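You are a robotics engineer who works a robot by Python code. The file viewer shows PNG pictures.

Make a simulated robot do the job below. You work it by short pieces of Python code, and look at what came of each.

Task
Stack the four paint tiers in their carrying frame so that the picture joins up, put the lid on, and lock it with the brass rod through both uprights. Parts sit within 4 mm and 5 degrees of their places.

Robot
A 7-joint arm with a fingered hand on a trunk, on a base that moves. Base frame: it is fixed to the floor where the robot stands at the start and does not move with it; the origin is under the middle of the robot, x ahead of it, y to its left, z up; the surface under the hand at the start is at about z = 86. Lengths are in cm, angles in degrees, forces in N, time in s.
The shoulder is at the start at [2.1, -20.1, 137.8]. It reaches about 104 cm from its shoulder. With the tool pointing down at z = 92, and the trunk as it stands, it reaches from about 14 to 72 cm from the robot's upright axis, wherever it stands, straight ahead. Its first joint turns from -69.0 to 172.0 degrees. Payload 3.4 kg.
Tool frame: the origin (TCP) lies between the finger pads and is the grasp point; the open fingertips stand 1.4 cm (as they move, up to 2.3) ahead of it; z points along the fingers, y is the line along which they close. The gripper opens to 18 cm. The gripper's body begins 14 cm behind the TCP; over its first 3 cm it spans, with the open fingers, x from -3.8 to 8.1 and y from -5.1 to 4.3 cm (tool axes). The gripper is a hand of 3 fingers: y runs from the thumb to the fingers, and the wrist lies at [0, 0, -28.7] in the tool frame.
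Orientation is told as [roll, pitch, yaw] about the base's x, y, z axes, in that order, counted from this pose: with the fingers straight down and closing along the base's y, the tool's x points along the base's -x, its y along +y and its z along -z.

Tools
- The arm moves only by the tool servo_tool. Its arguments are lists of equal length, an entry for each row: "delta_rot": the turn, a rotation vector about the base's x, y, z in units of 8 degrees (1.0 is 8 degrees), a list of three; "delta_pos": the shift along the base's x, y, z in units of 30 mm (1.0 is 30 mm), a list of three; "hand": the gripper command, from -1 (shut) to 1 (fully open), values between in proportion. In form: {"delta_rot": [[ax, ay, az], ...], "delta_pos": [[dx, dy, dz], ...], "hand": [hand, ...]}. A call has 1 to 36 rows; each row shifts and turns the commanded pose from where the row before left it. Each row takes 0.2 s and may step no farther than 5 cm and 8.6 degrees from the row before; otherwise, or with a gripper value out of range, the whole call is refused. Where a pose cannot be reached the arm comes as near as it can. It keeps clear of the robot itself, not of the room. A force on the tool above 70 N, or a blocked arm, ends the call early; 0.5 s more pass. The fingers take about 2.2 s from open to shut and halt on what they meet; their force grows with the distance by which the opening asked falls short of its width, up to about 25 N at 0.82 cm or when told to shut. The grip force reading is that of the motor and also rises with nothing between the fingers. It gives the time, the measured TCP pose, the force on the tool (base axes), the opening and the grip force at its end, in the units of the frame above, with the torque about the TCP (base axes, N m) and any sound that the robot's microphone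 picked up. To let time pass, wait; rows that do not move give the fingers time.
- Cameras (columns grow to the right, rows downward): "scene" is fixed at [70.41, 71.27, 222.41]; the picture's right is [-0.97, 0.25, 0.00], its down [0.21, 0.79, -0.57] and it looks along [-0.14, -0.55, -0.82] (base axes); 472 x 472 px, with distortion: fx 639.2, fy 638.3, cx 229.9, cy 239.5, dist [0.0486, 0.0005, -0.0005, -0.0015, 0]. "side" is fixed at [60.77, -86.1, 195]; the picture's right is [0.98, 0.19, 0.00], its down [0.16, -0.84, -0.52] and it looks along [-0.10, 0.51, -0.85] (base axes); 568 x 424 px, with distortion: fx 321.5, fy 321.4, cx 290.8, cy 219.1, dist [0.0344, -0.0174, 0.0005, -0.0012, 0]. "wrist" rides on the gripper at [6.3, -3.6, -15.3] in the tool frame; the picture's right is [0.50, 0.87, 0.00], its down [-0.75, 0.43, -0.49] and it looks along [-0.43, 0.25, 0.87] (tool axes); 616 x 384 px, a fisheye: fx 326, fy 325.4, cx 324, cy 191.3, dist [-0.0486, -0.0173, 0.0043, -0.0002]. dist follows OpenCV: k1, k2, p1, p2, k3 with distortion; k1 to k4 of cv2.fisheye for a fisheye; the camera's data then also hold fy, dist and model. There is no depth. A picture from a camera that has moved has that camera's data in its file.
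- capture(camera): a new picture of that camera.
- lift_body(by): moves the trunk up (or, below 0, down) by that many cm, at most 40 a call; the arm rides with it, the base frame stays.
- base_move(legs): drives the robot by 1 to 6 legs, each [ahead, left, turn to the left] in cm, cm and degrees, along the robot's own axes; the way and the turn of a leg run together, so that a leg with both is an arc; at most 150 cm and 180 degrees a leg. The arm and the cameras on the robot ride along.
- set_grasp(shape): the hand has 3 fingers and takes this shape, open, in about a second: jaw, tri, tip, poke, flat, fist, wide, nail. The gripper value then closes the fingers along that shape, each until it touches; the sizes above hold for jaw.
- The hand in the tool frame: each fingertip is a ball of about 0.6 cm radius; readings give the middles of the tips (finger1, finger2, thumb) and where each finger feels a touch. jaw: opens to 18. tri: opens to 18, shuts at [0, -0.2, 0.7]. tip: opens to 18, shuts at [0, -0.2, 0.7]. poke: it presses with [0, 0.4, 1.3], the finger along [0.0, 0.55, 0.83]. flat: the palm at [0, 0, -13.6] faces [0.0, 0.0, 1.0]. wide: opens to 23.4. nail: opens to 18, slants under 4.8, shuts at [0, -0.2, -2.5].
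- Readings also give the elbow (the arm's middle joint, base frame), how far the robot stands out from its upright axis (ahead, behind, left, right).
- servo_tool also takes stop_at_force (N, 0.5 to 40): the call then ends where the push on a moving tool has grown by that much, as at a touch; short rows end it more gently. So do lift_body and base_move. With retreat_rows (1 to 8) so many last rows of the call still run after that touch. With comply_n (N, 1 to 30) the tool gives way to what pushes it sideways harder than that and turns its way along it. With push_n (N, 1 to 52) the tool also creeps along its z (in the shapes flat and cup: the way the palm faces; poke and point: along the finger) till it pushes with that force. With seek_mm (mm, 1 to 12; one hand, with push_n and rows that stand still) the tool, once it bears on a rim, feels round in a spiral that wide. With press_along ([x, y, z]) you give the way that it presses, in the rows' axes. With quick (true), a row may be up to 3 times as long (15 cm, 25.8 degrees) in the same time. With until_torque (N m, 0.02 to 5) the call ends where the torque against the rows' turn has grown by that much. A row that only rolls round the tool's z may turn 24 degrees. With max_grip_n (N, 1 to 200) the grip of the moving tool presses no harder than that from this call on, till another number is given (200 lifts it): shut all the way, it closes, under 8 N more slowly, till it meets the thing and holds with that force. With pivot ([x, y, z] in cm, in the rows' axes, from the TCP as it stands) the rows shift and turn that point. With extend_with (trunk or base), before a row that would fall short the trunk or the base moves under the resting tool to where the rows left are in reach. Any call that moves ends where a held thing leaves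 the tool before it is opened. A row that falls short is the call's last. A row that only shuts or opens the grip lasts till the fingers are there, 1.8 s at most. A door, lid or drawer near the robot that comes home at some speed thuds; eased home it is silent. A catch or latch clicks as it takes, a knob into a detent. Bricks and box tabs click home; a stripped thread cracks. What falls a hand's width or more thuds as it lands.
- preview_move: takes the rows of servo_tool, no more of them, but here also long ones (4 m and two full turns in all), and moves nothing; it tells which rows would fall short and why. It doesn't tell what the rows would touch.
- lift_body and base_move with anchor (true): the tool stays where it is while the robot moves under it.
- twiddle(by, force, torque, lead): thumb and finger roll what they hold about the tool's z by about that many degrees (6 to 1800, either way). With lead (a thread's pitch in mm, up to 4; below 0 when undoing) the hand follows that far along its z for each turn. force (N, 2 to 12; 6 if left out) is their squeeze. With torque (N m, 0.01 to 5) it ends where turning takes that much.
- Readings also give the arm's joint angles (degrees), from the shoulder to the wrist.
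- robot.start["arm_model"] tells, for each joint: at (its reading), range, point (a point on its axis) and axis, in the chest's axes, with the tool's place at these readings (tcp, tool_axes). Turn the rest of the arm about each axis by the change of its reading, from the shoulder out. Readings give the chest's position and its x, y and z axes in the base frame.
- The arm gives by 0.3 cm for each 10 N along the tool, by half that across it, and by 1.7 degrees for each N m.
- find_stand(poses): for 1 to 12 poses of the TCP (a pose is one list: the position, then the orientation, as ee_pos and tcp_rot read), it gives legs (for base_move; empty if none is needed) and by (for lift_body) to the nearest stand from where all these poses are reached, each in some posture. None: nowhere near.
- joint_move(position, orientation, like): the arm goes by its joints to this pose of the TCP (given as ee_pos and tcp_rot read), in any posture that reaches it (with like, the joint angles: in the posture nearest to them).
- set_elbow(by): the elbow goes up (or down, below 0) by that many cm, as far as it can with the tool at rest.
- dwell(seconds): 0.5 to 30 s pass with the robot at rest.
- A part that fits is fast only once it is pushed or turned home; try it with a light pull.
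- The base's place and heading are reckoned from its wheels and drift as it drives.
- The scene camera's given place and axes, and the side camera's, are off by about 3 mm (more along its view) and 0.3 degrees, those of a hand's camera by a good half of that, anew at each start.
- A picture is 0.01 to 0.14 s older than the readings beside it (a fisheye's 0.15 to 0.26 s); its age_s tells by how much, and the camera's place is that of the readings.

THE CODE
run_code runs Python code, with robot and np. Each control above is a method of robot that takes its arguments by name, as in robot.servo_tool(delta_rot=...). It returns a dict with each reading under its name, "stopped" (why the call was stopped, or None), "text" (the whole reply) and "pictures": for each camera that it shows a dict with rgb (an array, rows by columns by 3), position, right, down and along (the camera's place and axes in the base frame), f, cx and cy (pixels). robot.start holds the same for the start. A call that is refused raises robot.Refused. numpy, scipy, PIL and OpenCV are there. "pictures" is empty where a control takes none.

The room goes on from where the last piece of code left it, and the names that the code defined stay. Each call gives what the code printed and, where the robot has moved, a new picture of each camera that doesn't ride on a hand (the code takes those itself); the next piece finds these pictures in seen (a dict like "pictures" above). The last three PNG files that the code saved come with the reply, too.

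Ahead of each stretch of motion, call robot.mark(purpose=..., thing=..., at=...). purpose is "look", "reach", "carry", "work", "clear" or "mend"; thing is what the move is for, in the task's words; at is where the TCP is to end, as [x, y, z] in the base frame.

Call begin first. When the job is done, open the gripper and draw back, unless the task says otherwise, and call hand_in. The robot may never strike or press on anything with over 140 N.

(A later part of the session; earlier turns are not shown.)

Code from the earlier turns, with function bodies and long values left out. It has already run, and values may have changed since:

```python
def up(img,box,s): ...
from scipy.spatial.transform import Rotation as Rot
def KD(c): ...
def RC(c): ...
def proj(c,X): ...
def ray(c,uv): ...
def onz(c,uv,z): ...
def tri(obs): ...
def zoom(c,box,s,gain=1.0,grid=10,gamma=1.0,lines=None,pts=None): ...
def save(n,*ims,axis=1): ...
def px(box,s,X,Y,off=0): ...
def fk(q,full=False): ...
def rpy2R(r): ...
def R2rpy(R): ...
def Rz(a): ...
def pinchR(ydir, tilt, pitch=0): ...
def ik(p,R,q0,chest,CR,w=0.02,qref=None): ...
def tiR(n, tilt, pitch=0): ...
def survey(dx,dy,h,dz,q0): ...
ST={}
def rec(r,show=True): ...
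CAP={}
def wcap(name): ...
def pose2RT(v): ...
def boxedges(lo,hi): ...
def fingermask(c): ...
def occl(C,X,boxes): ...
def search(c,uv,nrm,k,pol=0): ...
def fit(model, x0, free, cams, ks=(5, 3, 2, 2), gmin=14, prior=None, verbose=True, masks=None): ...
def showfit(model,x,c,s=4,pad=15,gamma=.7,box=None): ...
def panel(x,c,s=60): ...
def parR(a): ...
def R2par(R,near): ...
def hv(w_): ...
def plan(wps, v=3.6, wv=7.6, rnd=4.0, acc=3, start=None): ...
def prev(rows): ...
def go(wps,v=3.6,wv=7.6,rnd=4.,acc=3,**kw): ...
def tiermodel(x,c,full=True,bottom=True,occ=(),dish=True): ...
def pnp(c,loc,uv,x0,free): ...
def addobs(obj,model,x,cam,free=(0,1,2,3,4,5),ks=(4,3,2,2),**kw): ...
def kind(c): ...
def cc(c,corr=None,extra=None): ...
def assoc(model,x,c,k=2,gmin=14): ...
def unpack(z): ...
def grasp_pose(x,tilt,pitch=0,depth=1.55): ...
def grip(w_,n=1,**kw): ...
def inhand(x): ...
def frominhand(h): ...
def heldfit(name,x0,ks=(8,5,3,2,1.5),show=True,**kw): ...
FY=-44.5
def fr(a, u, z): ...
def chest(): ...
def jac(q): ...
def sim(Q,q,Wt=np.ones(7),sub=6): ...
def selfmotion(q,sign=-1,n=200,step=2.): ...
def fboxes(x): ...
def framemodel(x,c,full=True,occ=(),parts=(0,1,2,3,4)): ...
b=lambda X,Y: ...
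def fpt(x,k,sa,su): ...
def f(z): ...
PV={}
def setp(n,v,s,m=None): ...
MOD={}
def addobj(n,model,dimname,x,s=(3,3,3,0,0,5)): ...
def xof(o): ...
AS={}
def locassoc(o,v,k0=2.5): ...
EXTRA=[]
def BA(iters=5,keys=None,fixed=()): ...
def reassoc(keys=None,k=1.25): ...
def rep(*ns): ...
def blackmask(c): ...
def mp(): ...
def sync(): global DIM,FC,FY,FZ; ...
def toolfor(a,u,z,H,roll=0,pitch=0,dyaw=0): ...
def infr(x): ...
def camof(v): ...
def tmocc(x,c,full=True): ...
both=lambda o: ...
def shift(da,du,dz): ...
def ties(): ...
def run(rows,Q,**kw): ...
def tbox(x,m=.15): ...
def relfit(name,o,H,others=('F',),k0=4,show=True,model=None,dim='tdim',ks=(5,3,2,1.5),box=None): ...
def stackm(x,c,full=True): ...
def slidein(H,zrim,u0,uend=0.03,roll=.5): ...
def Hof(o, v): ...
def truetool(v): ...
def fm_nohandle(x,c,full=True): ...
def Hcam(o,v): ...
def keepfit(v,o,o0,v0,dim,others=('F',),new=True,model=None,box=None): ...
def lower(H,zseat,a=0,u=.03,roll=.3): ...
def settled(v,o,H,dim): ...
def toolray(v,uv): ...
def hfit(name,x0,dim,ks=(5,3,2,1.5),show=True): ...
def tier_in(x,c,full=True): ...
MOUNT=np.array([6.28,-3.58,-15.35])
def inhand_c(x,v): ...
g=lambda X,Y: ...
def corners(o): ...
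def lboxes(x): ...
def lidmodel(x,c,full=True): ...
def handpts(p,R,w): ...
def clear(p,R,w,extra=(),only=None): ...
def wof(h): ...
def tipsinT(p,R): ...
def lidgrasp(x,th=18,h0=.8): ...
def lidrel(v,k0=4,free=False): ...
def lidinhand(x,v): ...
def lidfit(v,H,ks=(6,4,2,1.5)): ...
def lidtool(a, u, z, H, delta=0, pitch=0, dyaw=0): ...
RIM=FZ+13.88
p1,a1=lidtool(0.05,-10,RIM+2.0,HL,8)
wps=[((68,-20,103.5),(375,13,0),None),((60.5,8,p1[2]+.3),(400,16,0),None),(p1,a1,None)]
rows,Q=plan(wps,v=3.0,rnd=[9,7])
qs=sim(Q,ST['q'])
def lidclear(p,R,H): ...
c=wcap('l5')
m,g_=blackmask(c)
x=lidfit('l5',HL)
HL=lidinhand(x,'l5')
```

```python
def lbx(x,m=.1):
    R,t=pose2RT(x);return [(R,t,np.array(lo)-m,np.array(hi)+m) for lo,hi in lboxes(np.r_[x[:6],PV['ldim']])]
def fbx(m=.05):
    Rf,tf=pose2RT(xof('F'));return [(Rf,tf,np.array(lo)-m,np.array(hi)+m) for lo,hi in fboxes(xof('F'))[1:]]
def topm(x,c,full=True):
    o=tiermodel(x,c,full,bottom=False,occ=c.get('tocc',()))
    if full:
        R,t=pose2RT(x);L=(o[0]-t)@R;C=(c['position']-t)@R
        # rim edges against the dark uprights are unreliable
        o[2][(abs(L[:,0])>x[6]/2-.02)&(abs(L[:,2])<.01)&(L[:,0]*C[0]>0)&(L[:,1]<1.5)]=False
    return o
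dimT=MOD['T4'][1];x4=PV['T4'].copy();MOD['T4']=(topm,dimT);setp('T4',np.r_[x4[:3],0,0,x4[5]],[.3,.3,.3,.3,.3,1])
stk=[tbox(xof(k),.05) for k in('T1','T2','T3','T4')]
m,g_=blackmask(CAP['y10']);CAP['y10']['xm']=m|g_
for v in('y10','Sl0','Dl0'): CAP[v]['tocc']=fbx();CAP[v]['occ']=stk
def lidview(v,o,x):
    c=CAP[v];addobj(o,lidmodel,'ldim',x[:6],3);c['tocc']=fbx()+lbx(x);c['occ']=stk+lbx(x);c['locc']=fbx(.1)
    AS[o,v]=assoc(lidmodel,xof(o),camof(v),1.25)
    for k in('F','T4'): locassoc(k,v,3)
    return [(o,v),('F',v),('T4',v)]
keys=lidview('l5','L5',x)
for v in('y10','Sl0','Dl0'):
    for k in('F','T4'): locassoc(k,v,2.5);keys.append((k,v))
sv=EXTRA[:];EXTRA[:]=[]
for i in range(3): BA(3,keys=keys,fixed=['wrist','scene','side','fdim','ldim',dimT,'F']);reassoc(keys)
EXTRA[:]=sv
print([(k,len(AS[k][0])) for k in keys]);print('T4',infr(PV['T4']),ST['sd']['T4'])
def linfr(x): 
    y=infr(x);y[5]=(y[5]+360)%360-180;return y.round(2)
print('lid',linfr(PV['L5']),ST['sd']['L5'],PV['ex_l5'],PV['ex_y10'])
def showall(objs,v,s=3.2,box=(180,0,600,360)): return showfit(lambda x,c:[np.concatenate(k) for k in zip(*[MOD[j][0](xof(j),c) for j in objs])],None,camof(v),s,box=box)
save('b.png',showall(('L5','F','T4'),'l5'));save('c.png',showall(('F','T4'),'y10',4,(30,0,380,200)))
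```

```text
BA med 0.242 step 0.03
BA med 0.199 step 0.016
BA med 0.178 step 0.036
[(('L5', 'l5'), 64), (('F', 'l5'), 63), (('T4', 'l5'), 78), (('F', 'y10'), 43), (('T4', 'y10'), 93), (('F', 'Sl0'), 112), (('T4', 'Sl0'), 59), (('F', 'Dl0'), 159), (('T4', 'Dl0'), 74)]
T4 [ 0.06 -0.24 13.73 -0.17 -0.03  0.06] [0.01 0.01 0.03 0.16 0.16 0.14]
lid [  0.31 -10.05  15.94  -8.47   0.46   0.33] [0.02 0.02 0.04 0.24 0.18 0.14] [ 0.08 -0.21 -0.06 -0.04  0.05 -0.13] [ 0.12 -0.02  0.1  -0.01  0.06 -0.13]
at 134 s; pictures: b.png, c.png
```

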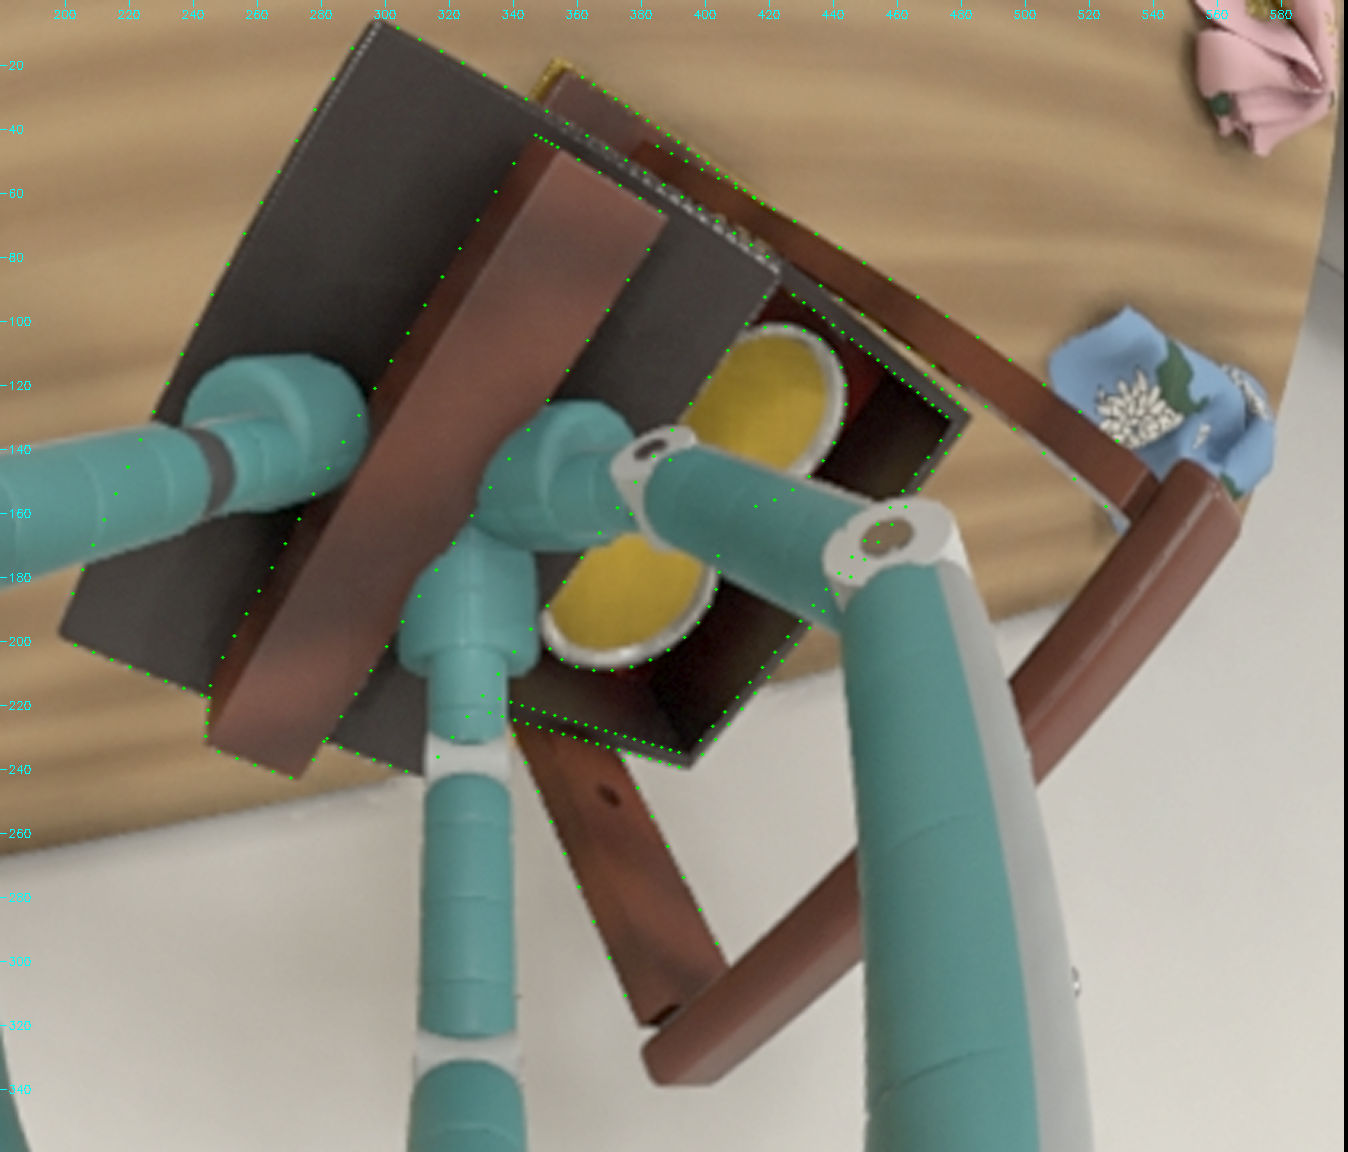

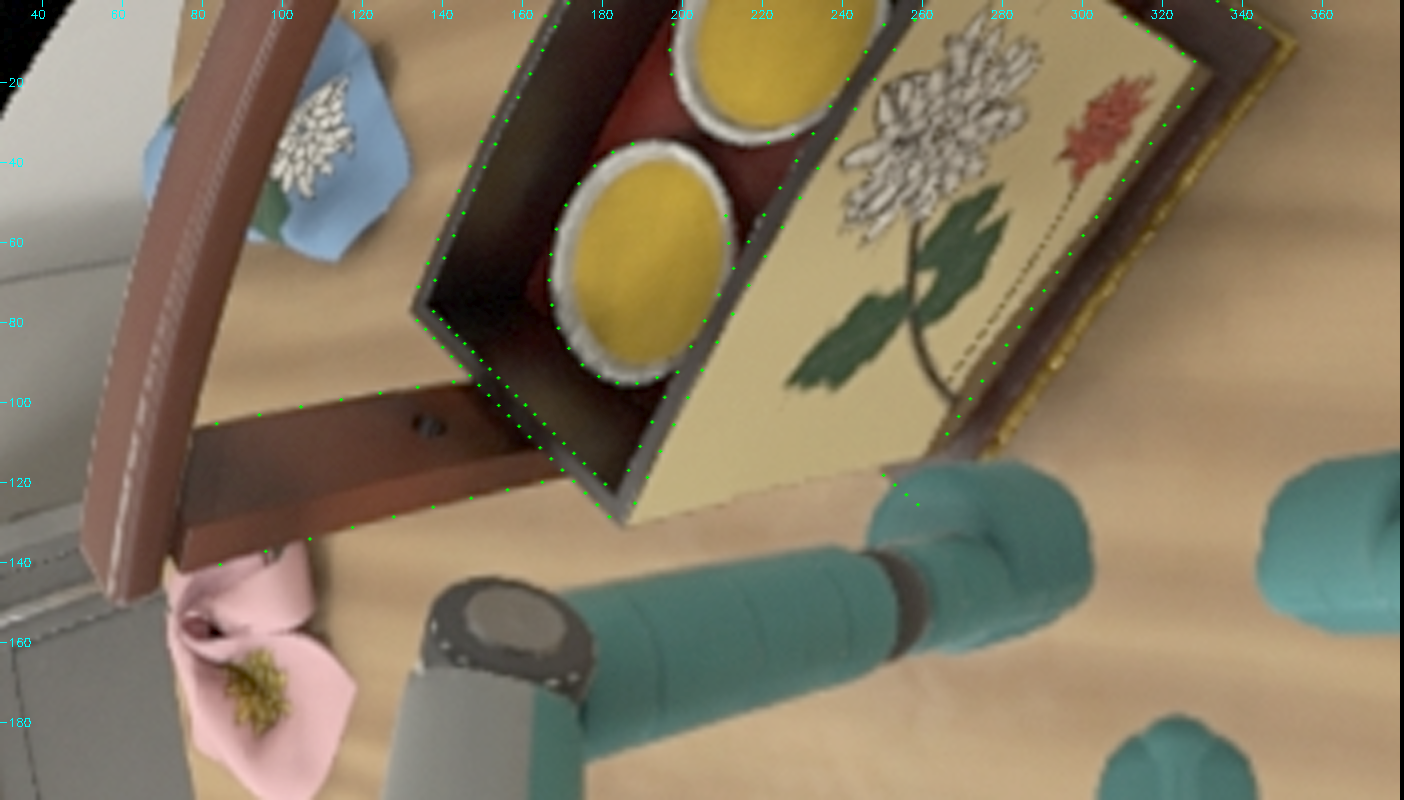

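```python
def lidstate(o,v):
    k=camof(v);R,t=pose2RT(PV[o]);Rt=ST['R'];ptc=k['position']-Rt@MOUNT
    return ptc,(Rt.T@R,Rt.T@(t-ptc))
def lidmove(o,v,a,u,z,delta,dyaw=0.06,pitch=0):
    ptc,H=lidstate(o,v);p,an=lidtool(a,u,FZ+z,H,delta,pitch,dyaw);return ST['p']+(p-ptc),an,p,H
for dl,uu in((8.5,-3.6),(12,-3.35),(12,-3.1),(14,-3.1)):
    _,an,p,H=lidmove('L5','l5',.06,uu,13.73+1.14+.3,dl);print(dl,uu,an.round(1),'shut',clear(p,parR(an),0),'open',clear(p,parR(an),4.4),'open+lean',clear(p+[0,0,.3],parR(an+[0,4,0]),4.4),lidclear(p,parR(an),H))
p2,a2,_,_=lidmove('L5','l5',.06,-6.2,15.65,12)
go([(p2,a2,None)],v=1.5,acc=2,max_grip_n=6)
def lidmeas(v,o,H):
    c=wcap(v);m,g_=blackmask(c);c['xm']=m|g_;c['locc']=fbx(.1)
    x=lidfit(v,H,ks=(4,2,1.5));keys=lidview(v,o,x)
    sv=EXTRA[:];EXTRA[:]=[]
    for i in range(3): BA(3,keys=keys,fixed=['wrist','scene','side','fdim','ldim',dimT,'F','T4']);reassoc(keys)
    EXTRA[:]=sv
    print([len(AS[k][0]) for k in keys],'LID',linfr(PV[o]),ST['sd'][o],'ex',PV['ex_'+v]);H=lidinhand(xof(o),v)
    save('b.png',showall((o,'F','T4'),v,3.2,(180,0,616,360)));return H
HL=lidmeas('l6','L6',HL)
```

```text
8.5 -3.6 [406.8  16.9   0.6] shut [15.87  2.49  2.    0.57  2.02] open [15.    1.42  0.95 -0.11  1.45] open+lean [15.14  1.63  1.15  0.2   1.51] [13.66  0.3   0.18  6.7   0.01]
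12 -3.35 [406.9  20.4   0.5] shut [15.89  2.61  2.12  0.77  2.04] open [14.9   1.5   1.02  0.05  1.25] open+lean [15.04  1.7   1.22  0.31  1.32] [13.41  0.3   0.18  6.45  0.  ]
12 -3.1 [406.9  20.4   0.5] shut [15.89  2.53  2.03  0.52  2.04] open [14.89  1.44  0.97 -0.2   1.15] open+lean [15.04  1.62  1.14  0.08  1.25] [13.38  0.3   0.18  6.45  0.  ]
14 -3.1 [406.9  22.4   0.4] shut [15.9   2.63  2.14  0.76  2.05] open [14.83  1.52  1.04  0.05  1.09] open+lean [14.98  1.71  1.22  0.28  1.19] [13.26  0.3   0.18  6.3   0.  ]
t 135.2 stop None p [66.07, 20.21, 105.14] rpy [20.4, 0.3, -42.8] F [0.5, 0.7, -2.4] T [-0.02, 0.03, 0.02] w 1.69 g 5.9
  tips [[0.45, 0.35, 0.85], [-0.5, 0.36, 0.61], [-0.01, -2.39, 0.66]] q [90.5, 4.4, -75.9, 69.8, -102.2, 83.2, -162.7] elbow [47.36, -19.8, 125.36]
   {'touch': [[0.23, 0.24, 0.71], None, [0.02, -2.02, 0.83]], "joints allow a turn about the tool's z of": [360.0, -10.0]}
  err [ 0.05  0.06 -0.02] [ 0.34 -0.04 -0.19] meas-cmd [-0.07  0.03 -0.03]
fit [ 65.67  20.05 102.92 -12.4    0.62 135.9   12.87   8.37   0.7   11.97   1.95   2.08] n 63 med 0.14
BA med 0.205 step 0.041
BA med 0.131 step 0.002
BA med 0.132 step 0.0
[56, 48, 46] LID [  0.04  -6.15  15.59 -12.35   0.42   0.32] [0.02 0.02 0.03 0.24 0.17 0.14] ex [ 0.08 -0.32 -0.13 -0.02  0.17 -0.12]
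tips in lid [[0.39, -1.47, 1.21], [-0.56, -1.46, 1.43], [-0.12, 1.26, 1.0]] hand rel [-88.86   8.06   0.99]
at 135 s; pictures: scene, side, b.png
```

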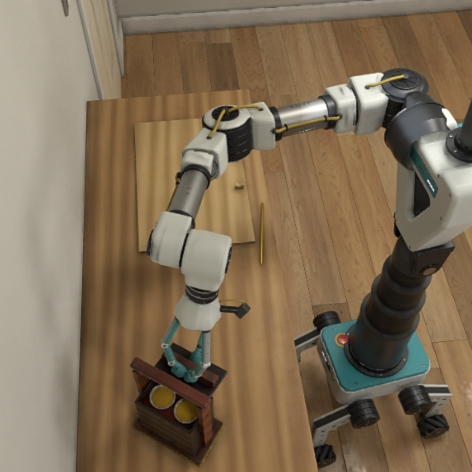

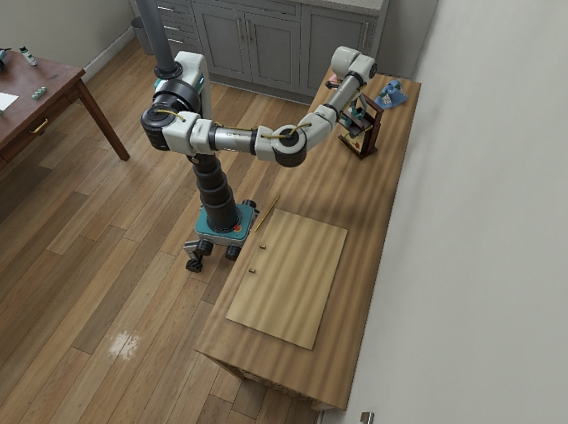

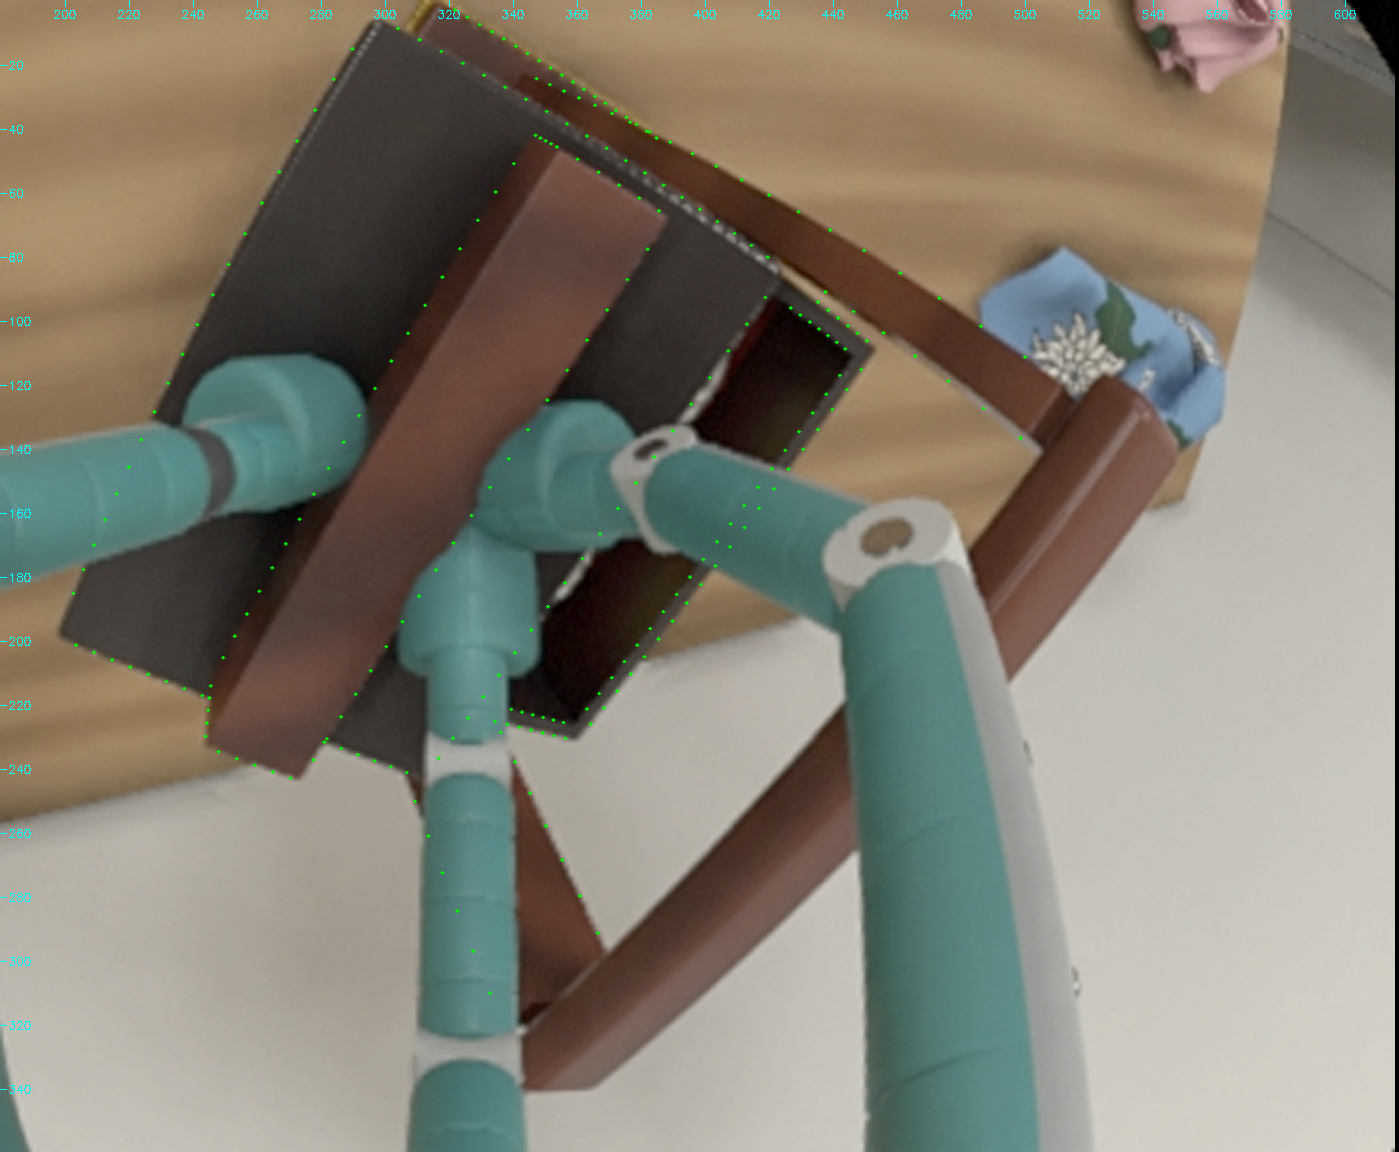

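```python
p3,a3,p,H=lidmove('L6','l6',.05,-3.35,15.42,13,0.06);print(p3-ST['p'],a3,clear(p,parR(a3),0),lidclear(p,parR(a3),H))
go([(p3,a3,None)],v=.7,acc=2,max_grip_n=6)
HL=lidmeas('l7','L7',HL)
```

```text
[ 1.96  1.96 -0.17] [406.94  21.06   0.7 ] [16.13  2.7   2.25  0.81  2.28] [13.6   0.29  0.19  6.12  0.11]
t 136.7 stop None p [67.93, 22.24, 104.89] rpy [21.2, 1.0, -43.4] F [-0.3, -0.2, -2.1] T [-0.03, 0.02, 0.0] w 1.69 g 5.9
  tips [[0.45, 0.35, 0.85], [-0.5, 0.36, 0.61], [-0.01, -2.39, 0.66]] q [90.4, 1.3, -75.8, 63.8, -102.4, 81.4, -165.0] elbow [46.78, -17.57, 125.4]
   {'touch': [[0.21, 0.17, 0.74], None, [0.02, -2.08, 0.86]], "joints allow a turn about the tool's z of": [360.0, 0.0]}
  err [-0.1   0.07 -0.08] [-0.34  0.14  0.3 ] meas-cmd [-0.17  0.09 -0.11]
fit [ 67.46  21.82 102.42 -12.46   0.13 135.22  12.87   8.37   0.7   11.97   1.95   2.08] n 55 med 0.13
BA med 0.189 step 0.027
BA med 0.182 step 0.018
BA med 0.18 step 0.003
[53, 57, 24] LID [ -0.04  -3.5   15.28 -12.37   0.03  -0.34] [0.02 0.02 0.03 0.24 0.17 0.14] ex [ 0.07 -0.15  0.07 -0.07  0.14 -0.06]
tips in lid [[0.39, -1.45, 1.3], [-0.57, -1.44, 1.52], [-0.12, 1.28, 1.06]] hand rel [-88.86   8.83   1.31]
at 137 s; pictures: scene, side, b.png
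```

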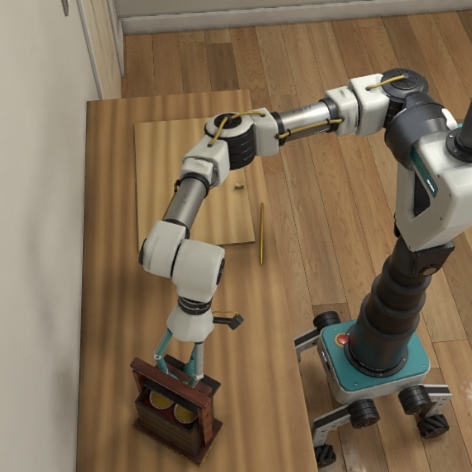

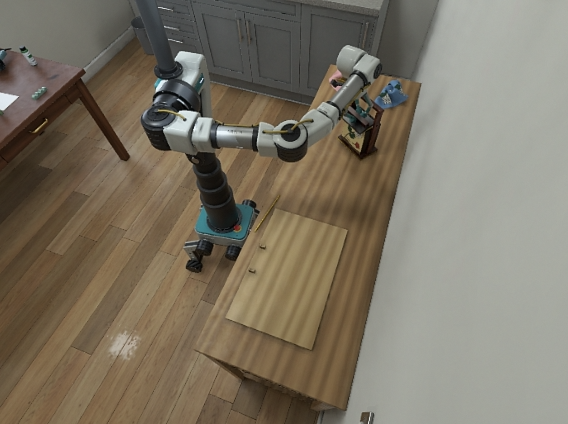

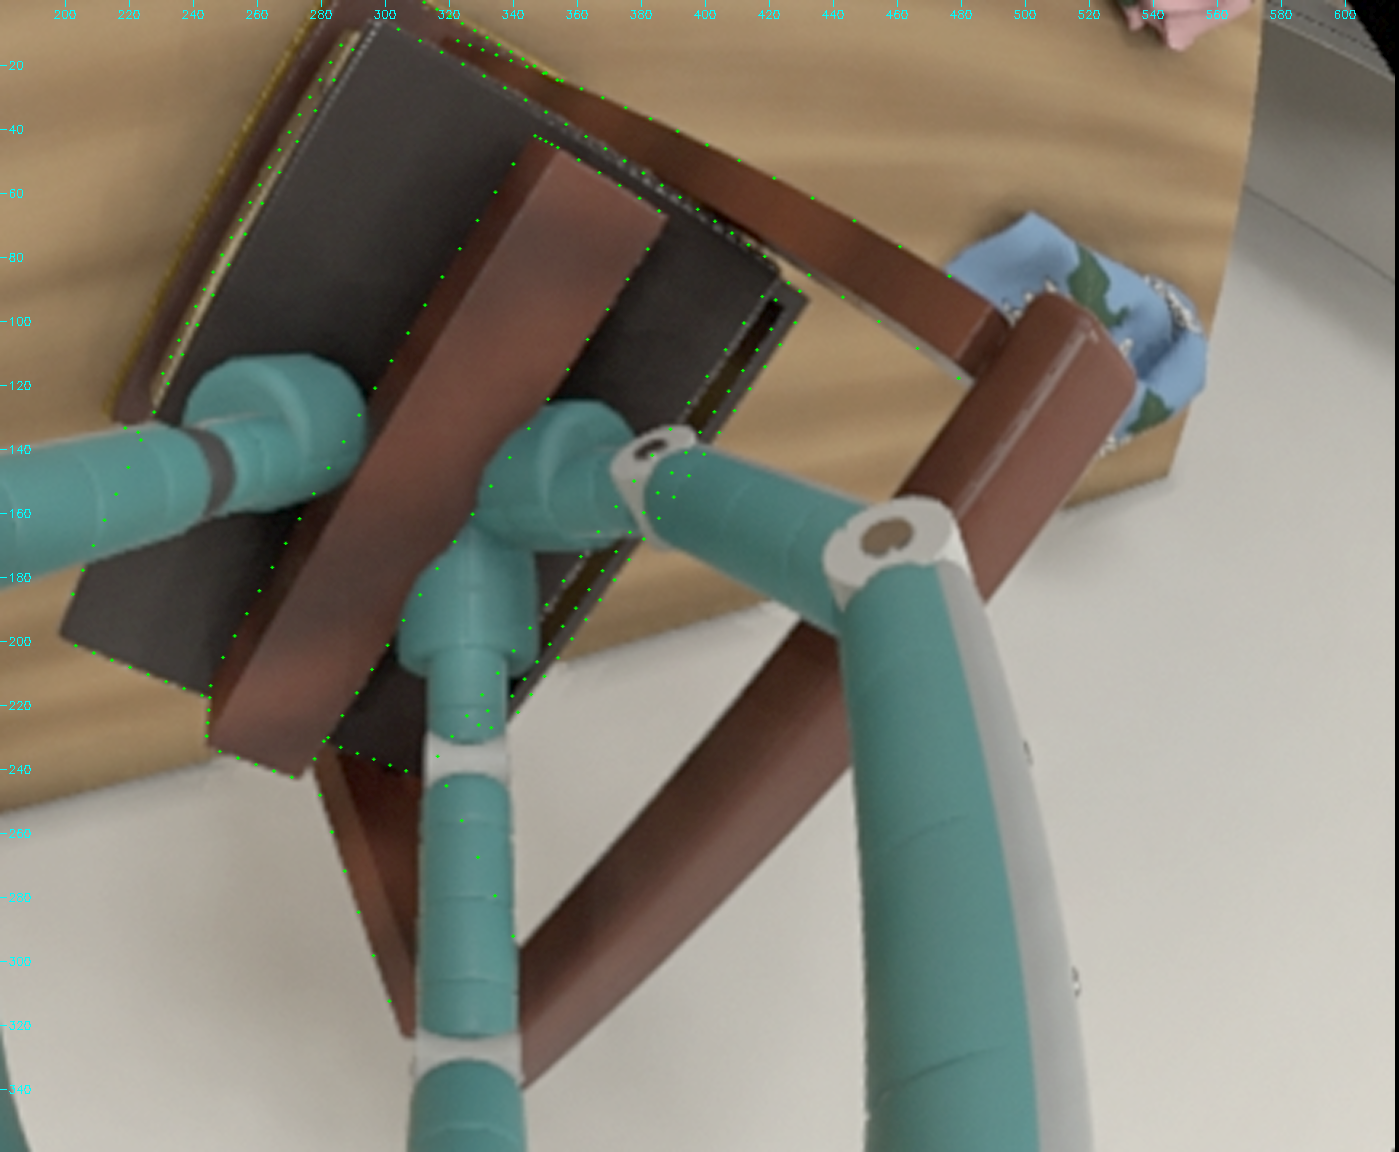

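```python
go([(shift(.06,.17,-.3),None,None)],v=.25,acc=1,max_grip_n=6)
HL=lidmeas('l8','L8',HL)
```

```text
t 137.7 stop None p [68.12, 22.34, 104.65] rpy [21.2, 1.0, -43.4] F [-0.4, 0.1, 1.4] T [-0.03, 0.04, 0.01] w 1.7 g 6.3
  tips [[0.45, 0.35, 0.85], [-0.5, 0.36, 0.61], [-0.01, -2.39, 0.66]] q [90.3, 1.1, -75.9, 63.3, -102.5, 81.1, -165.3] elbow [46.93, -17.85, 125.56]
   {'touch': [[0.17, 0.16, 0.73], None, [0.03, -1.99, 0.81]], "joints allow a turn about the tool's z of": [360.0, 0.0]}
  err [0.03 0.02 0.06] [0. 0. 0.] meas-cmd [-0.15  0.11 -0.05]
fit [ 67.64  22.08 102.39 -11.65  -0.16 135.34  12.87   8.37   0.7   11.97   1.95   2.08] n 50 med 0.16
BA med 0.159 step 0.025
BA med 0.193 step 0.019
BA med 0.184 step 0.006
[53, 57, 17] LID [ -0.02  -3.19  15.2  -11.48  -0.21  -0.19] [0.02 0.02 0.03 0.27 0.17 0.14] ex [ 0.13 -0.17  0.02 -0.16  0.17 -0.01]
tips in lid [[0.37, -1.44, 1.27], [-0.58, -1.43, 1.49], [-0.13, 1.28, 0.99]] hand rel [-88.95   9.72   1.03]
at 138 s; pictures: scene, side, b.png
```

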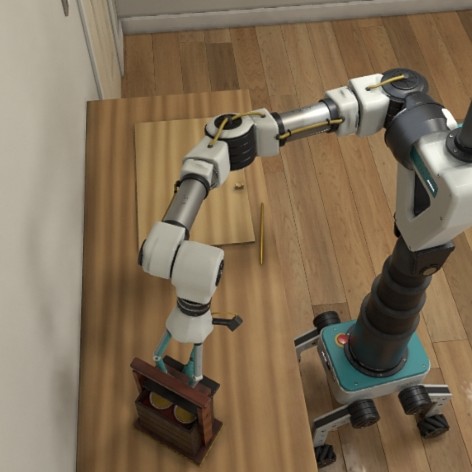

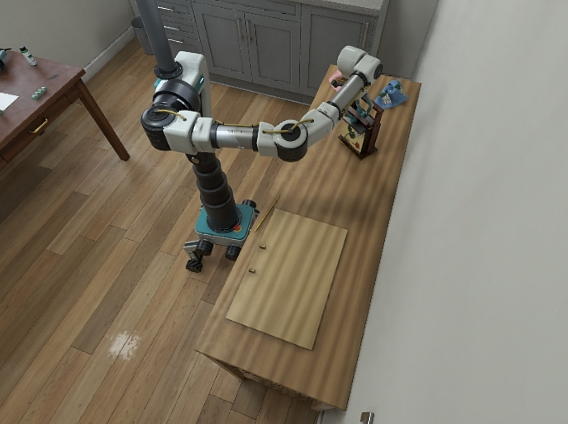

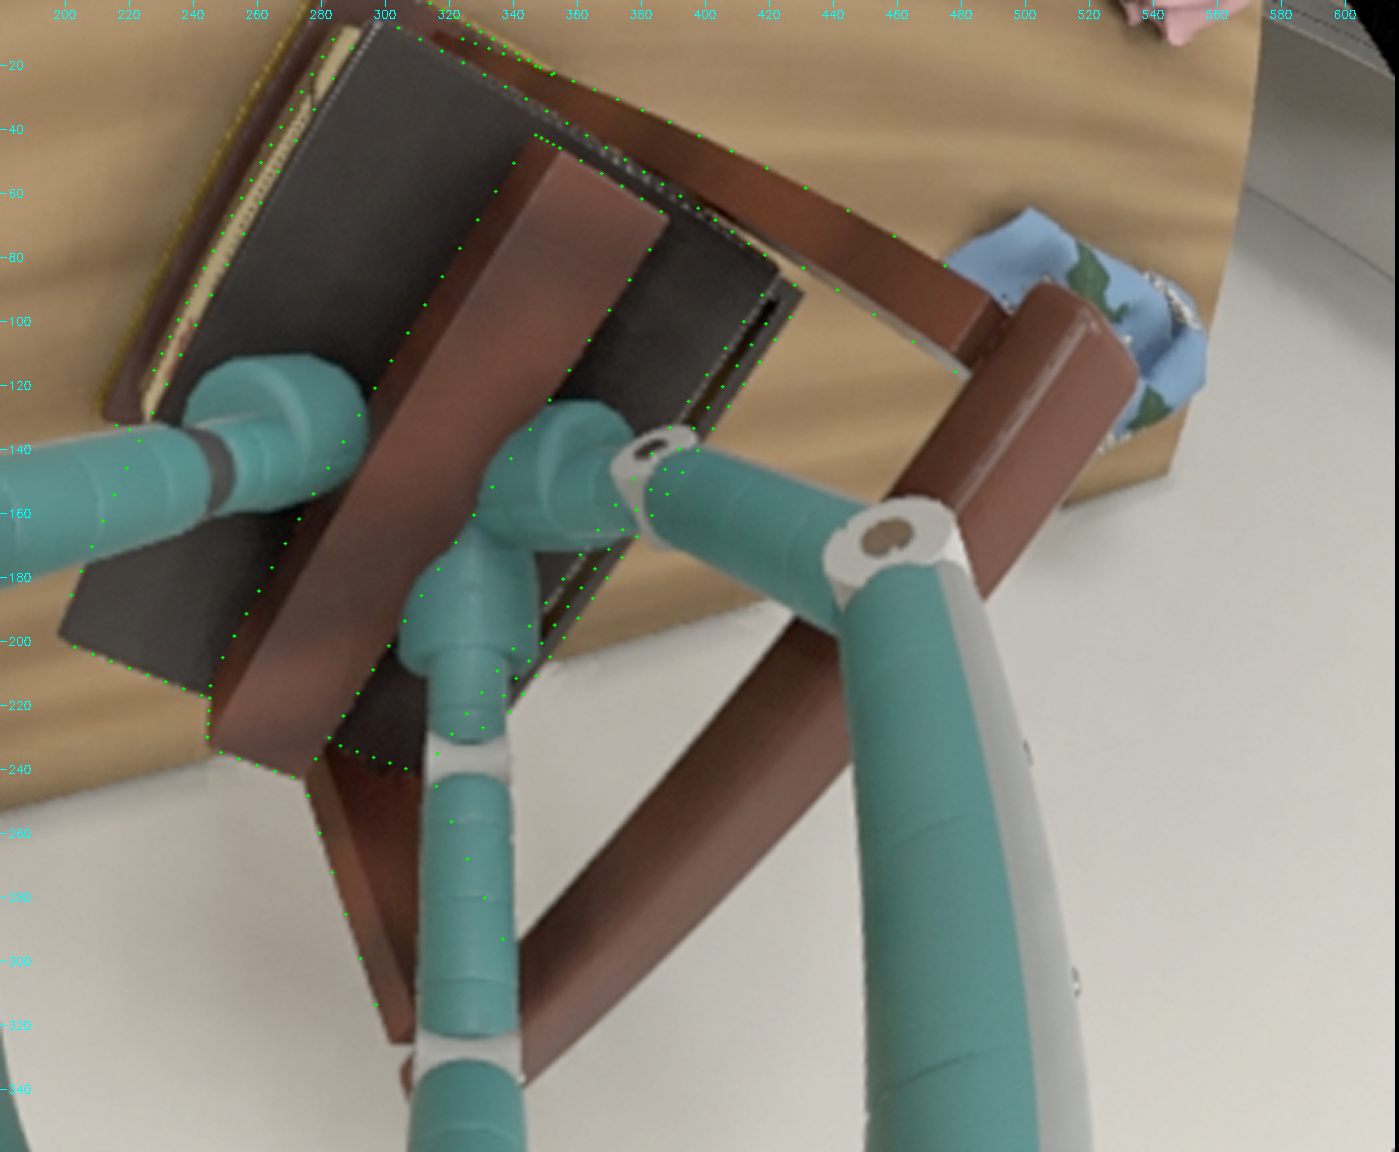

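```python
k=camof('l8');print('cam in frame',infr(np.r_[k['position'],0,0,0])[:3])
Rl,tl=pose2RT(PV['L8']);Rt,tt=pose2RT(PV['T4'])
L_=lambda y:tl+Rl@np.array([6.435,y,0]);T_=lambda y,x=-6.45:tt+Rt@np.array([x,y,0])
save('b.png',zoom(k,(395,60,450,115),16,gamma=.5,grid=5,lines=[(L_(-4.2),L_(-2)),(T_(4.22),T_(2)),(T_(3.74,-5.97),T_(2,-5.97))]),zoom(k,(395,60,450,115),16,gamma=.5,grid=5))
```

```text
cam in frame [ -5.8  -11.65  30.52]
at 138 s; pictures: b.png
```

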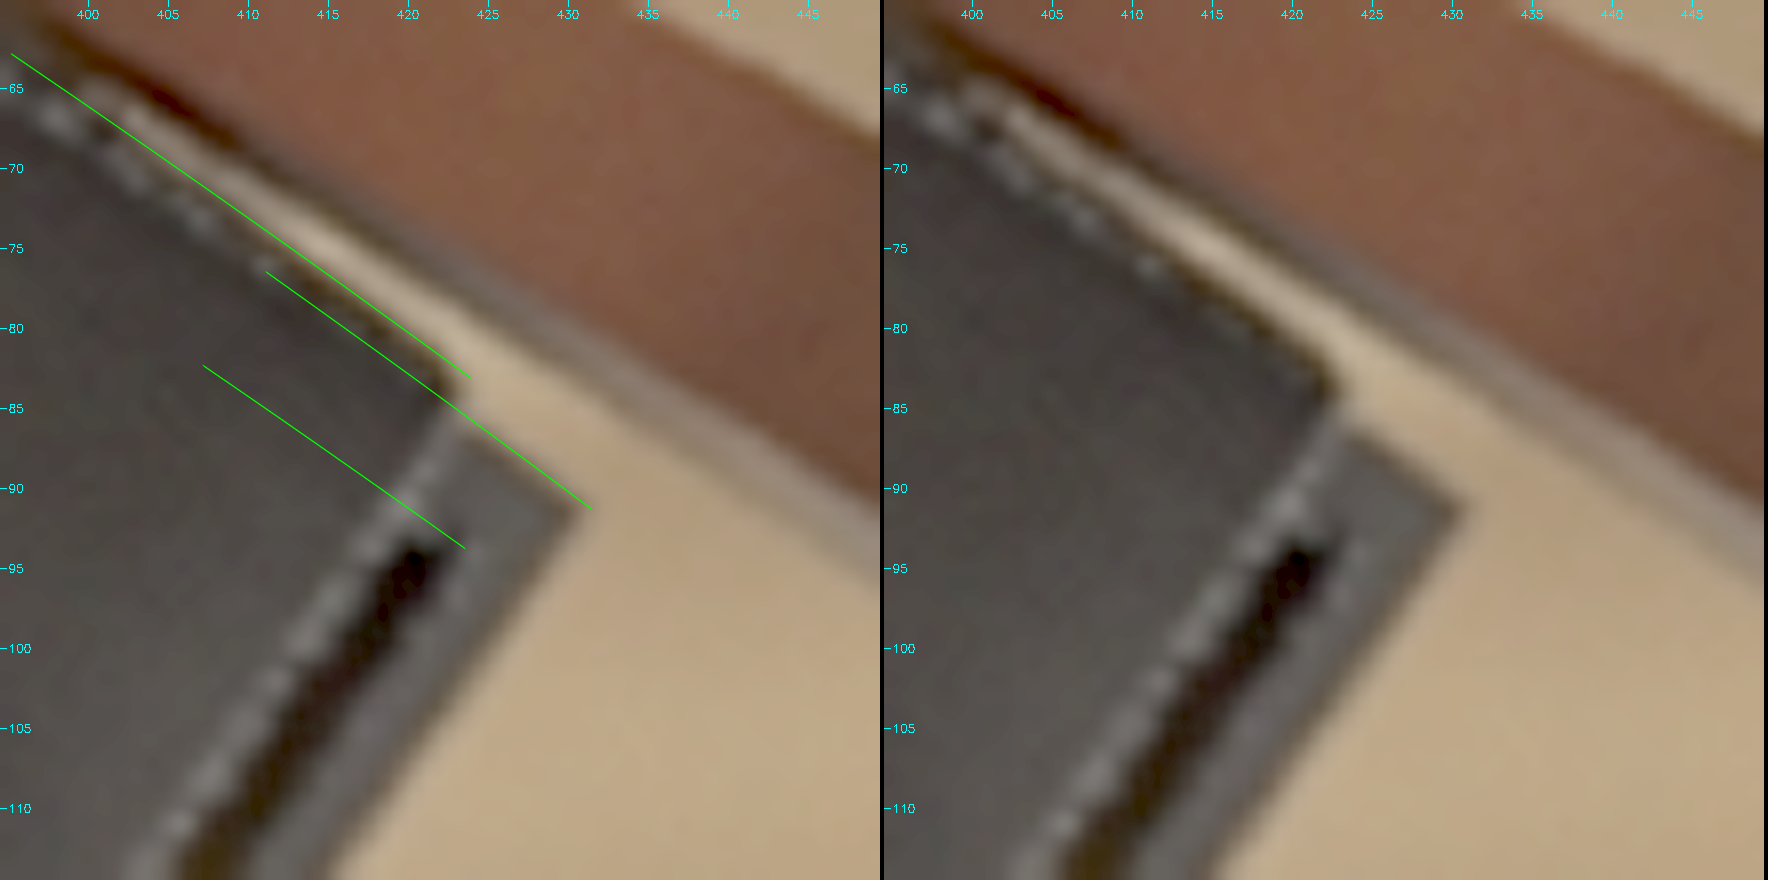

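```python
ptc,H=lidstate('L8','l8');an=R2par(ST['R'],ST['yd']);off=ST['p']-ptc
def sh(da,du,dz): return np.r_[Rz(FY)[:2,:2]@np.array([da,du]),dz]
K=[((0,0,0),0,0),((0,-.03,.1),1.5,0),((0,-.08,.2),3.2,4.0),((0,-.1,.25),4,4.0),((0,-.1,.3),4.5,4.0),((0,-.1,.75),6,4.0),((0,-.2,1.3),8,4.0),((0,-.4,1.6),9,4.0)]
Q=np.array([np.r_[ST['p']+sh(*d),an+[0,t_,0],hv(w_) if w_ else -1] for d,t_,w_ in K])
for q_ in Q: print(clear(q_[:3]-off,parR(q_[3:6]),max(wof(q_[6]),0)))
print('open now',clear(ptc,ST['R'],4.0))
def rowsof(Q):
    n=len(Q)-1
    return dict(delta_pos=[((Q[i+1,:3]-Q[i,:3])/3).tolist() for i in range(n)],delta_rot=[(np.degrees(Rot.from_matrix(parR(Q[i+1,3:6])@parR(Q[i,3:6]).T).as_rotvec())/8).tolist() for i in range(n)],hand=[float(h) for h in Q[1:,6]])
print(sim(Q,ST['q'])[-1].round(0))
robot.mark(purpose='clear',thing='lid',at=Q[-1,:3].round(1).tolist())
run(rowsof(Q),Q)
c=wcap('l9');m,g_=blackmask(c);c['xm']=m|g_;c['locc']=fbx(.1)
def lidfree(v,o,x0,ks=(6,4,2,1.5)):
    c=wcap(v);m,g_=blackmask(c);c['xm']=m|g_;c['locc']=fbx(.1);c['occ']=stk+lbx(x0);c['tocc']=fbx()+lbx(x0)
    locassoc('F',v,4);sv=EXTRA[:];EXTRA[:]=[]
    for i in range(2): BA(3,keys=[('F',v)],fixed=['wrist','fdim','F']);reassoc([('F',v)])
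    x=fit(lidmodel,np.r_[x0[:6],PV['ldim']],range(6),[camof(v)],ks=ks);keys=lidview(v,o,x)
    for i in range(2): BA(3,keys=keys,fixed=['wrist','scene','side','fdim','ldim',dimT,'F','T4']);reassoc(keys)
    EXTRA[:]=sv
    print([len(AS[k][0]) for k in keys],'LID',linfr(PV[o]),ST['sd'][o],'ex',PV['ex_'+v]);H=lidinhand(xof(o),v)
    save('b.png',showall((o,'F','T4'),v,3.2,(180,0,616,360)))
lidfree('l9','L9',np.r_[fr(0,-2.9,FZ+14.75),4.6,0,FY+180])
```

```text
[15.93  2.58  2.14  0.71  2.08]
[16.03  2.68  2.24  0.85  2.18]
[15.09  1.76  1.36  0.39  1.3 ]
[15.11  1.8   1.41  0.44  1.32]
[15.15  1.83  1.43  0.46  1.35]
[15.55  1.97  1.58  0.46  1.73]
[16.03  2.16  1.78  0.51  2.22]
[16.3   2.31  1.95  0.66  2.51]
open now [15.01  1.58  1.16  0.07  1.23]
[  89.    8.  -75.   75. -106.   75. -160.]
t 139.7 stop None p [67.94, 21.93, 106.21] rpy [30.1, 0.8, -43.3] F [0.6, 0.8, 0.0] T [0.03, -0.02, -0.02] w 4.11 g 0.0
  tips [[2.33, 1.27, 0.7], [-2.26, 1.35, 0.8], [0.02, -2.8, 0.72]] q [89.0, 7.5, -75.1, 75.1, -106.3, 74.7, -159.6] elbow [46.9, -21.93, 124.62]
   {"joints allow a turn about the tool's z of": [360.0, -10.0]}
  err [ 0.1  -0.12 -0.04] [ 0.1 -0.1 -0.2] meas-cmd [-0.05 -0.01 -0.09]
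BA med 0.228 step 0.015
BA med 0.214 step 0.014
fit [ 67.87  21.87 102.14   4.35   0.15 136.14  12.87   8.37   0.7   11.97   1.95   2.08] n 42 med 0.16
BA med 0.305 step 0.05
BA med 0.191 step 0.049
[43, 55, 28] LID [ 0.08 -3.12 14.74  4.85  0.12  0.62] [0.02 0.02 0.04 0.34 0.24 0.14] ex [ 0.05 -0.17 -0.17 -0.01 -0.02 -0.08]
tips in lid [[2.2, -1.11, 4.26], [-2.39, -1.28, 4.15], [-0.11, 2.19, 1.87]] hand rel [-89.39  34.96   0.87]
at 140 s; pictures: scene, side, b.png
```

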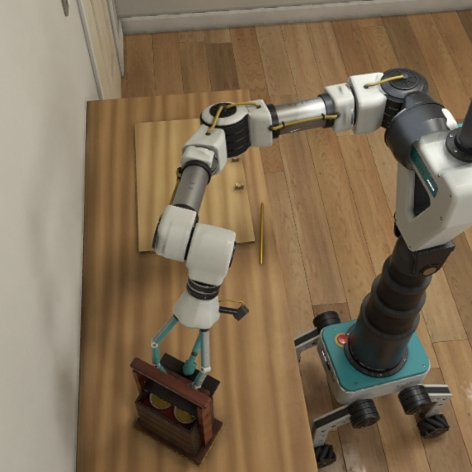

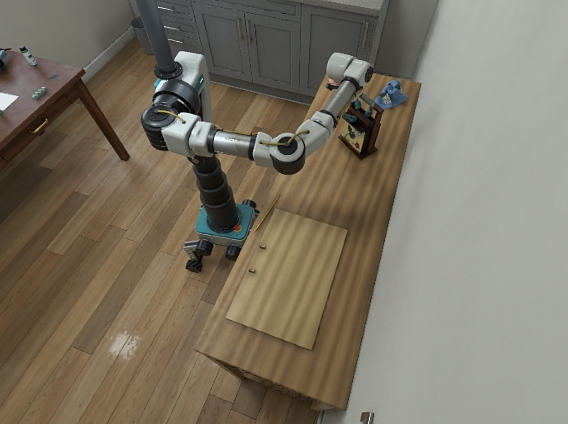

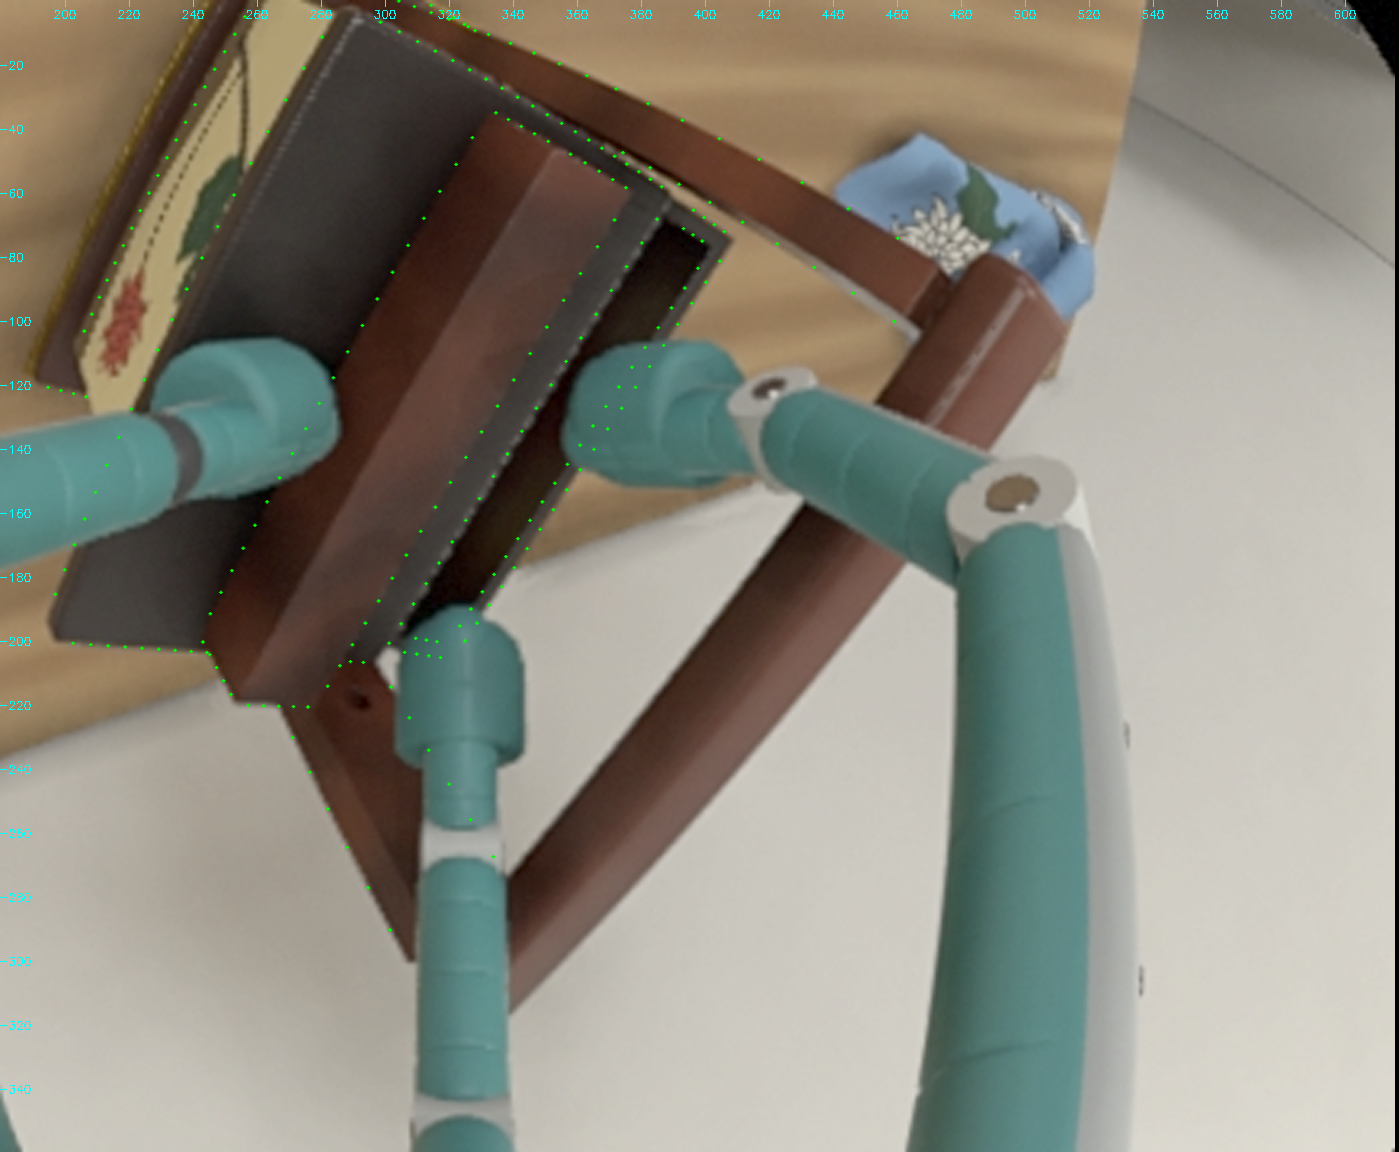

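```python
ptc,H=lidstate('L9','l9');off=ST['p']-ptc;print(off)
an=np.array([FY+450,30,0.]);Rn=parR(an);mid=np.array([0,1.31,.75])
pp=fr(.06,-3.12-4.19-.6-.55,FZ+14.62)-Rn@mid+off
wps=[(ST['p']+sh(0,-5.2,-.3),an,None),(pp+sh(0,-.6,1.0),an,None),(pp,an,None)]
rows,Q=plan(wps,v=2.2,rnd=[2,.5],acc=2)
Rl,tl=pose2RT(PV['L9'])
for q_ in Q: print(((q_[:3]-off+CAP['l9']['tips']@parR(q_[3:6]).T-tl)@Rl)[[0,2],1:].round(2).tolist())
robot.mark(purpose='reach',thing='lid',at=pp.round(1).tolist())
run(rows,Q)
lidfree('l10','L10',PV['L9'],ks=(3,2,1.5))
def tipsfr(v):
    k=camof(v);ptc=k['position']-CAP[v]['tR']@MOUNT
    return np.array([infr(np.r_[ptc+CAP[v]['tR']@t_,0,0,0])[:3] for t_ in CAP[v]['tips']]).round(2)
print(tipsfr('l10'))
```

```text
[-0.03  0.15  0.21]
[[-1.11, 4.26], [2.19, 1.87]]
[[-0.47, 4.16], [2.83, 1.78]]
[[0.8, 3.97], [4.12, 1.6]]
[[2.7, 3.64], [6.04, 1.28]]
[[4.38, 2.7], [7.73, 0.35]]
[[5.54, 1.15], [8.89, -1.2]]
[[5.73, -0.02], [9.08, -2.36]]
[[5.35, -0.54], [8.7, -2.89]]
t 141.7 stop None p [62.85, 17.11, 102.11] rpy [30.0, 0.0, -44.5] F [-0.7, -0.1, -0.9] T [-0.01, 0.0, 0.0] w 3.97 g 0.0
  tips [[2.33, 1.27, 0.7], [-2.26, 1.35, 0.8], [0.03, -2.66, 0.66]] q [86.1, 16.1, -77.8, 91.7, -110.0, 74.5, -150.3] elbow [46.19, -27.7, 122.37]
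   {"joints allow a turn about the tool's z of": [360.0, -20.0]}
  err [-0.16 -0.    0.1 ] [-0.05 -0.    0.  ] meas-cmd [-0.2  -0.02  0.01]
BA med 0.25 step 0.024
BA med 0.109 step 0.001
fit [ 67.81  21.83 102.12   5.65   0.1  136.25  12.87   8.37   0.7   11.97   1.95   2.08] n 54 med 0.12
BA med 0.113 step 0.001
BA med 0.111 step 0.001
Traceback (most recent call last):
  File "code89", line 11, in <module>
    lidfree('l10','L10',PV['L9'],ks=(3,2,1.5))
    ~~~~~~~^^^^^^^^^^^^^^^^^^^^^^^^^^^^^^^^^^^
  File "code88", line 22, in lidfree
    print([len(AS[k][0]) for k in keys],'LID',linfr(PV[o]),ST['sd'][o],'ex',PV['ex_'+v]);H=lidinhand(xof(o),v)
               ~~^^^
KeyError: ('T4', 'l10')
at 142 s; pictures: scene, side
```

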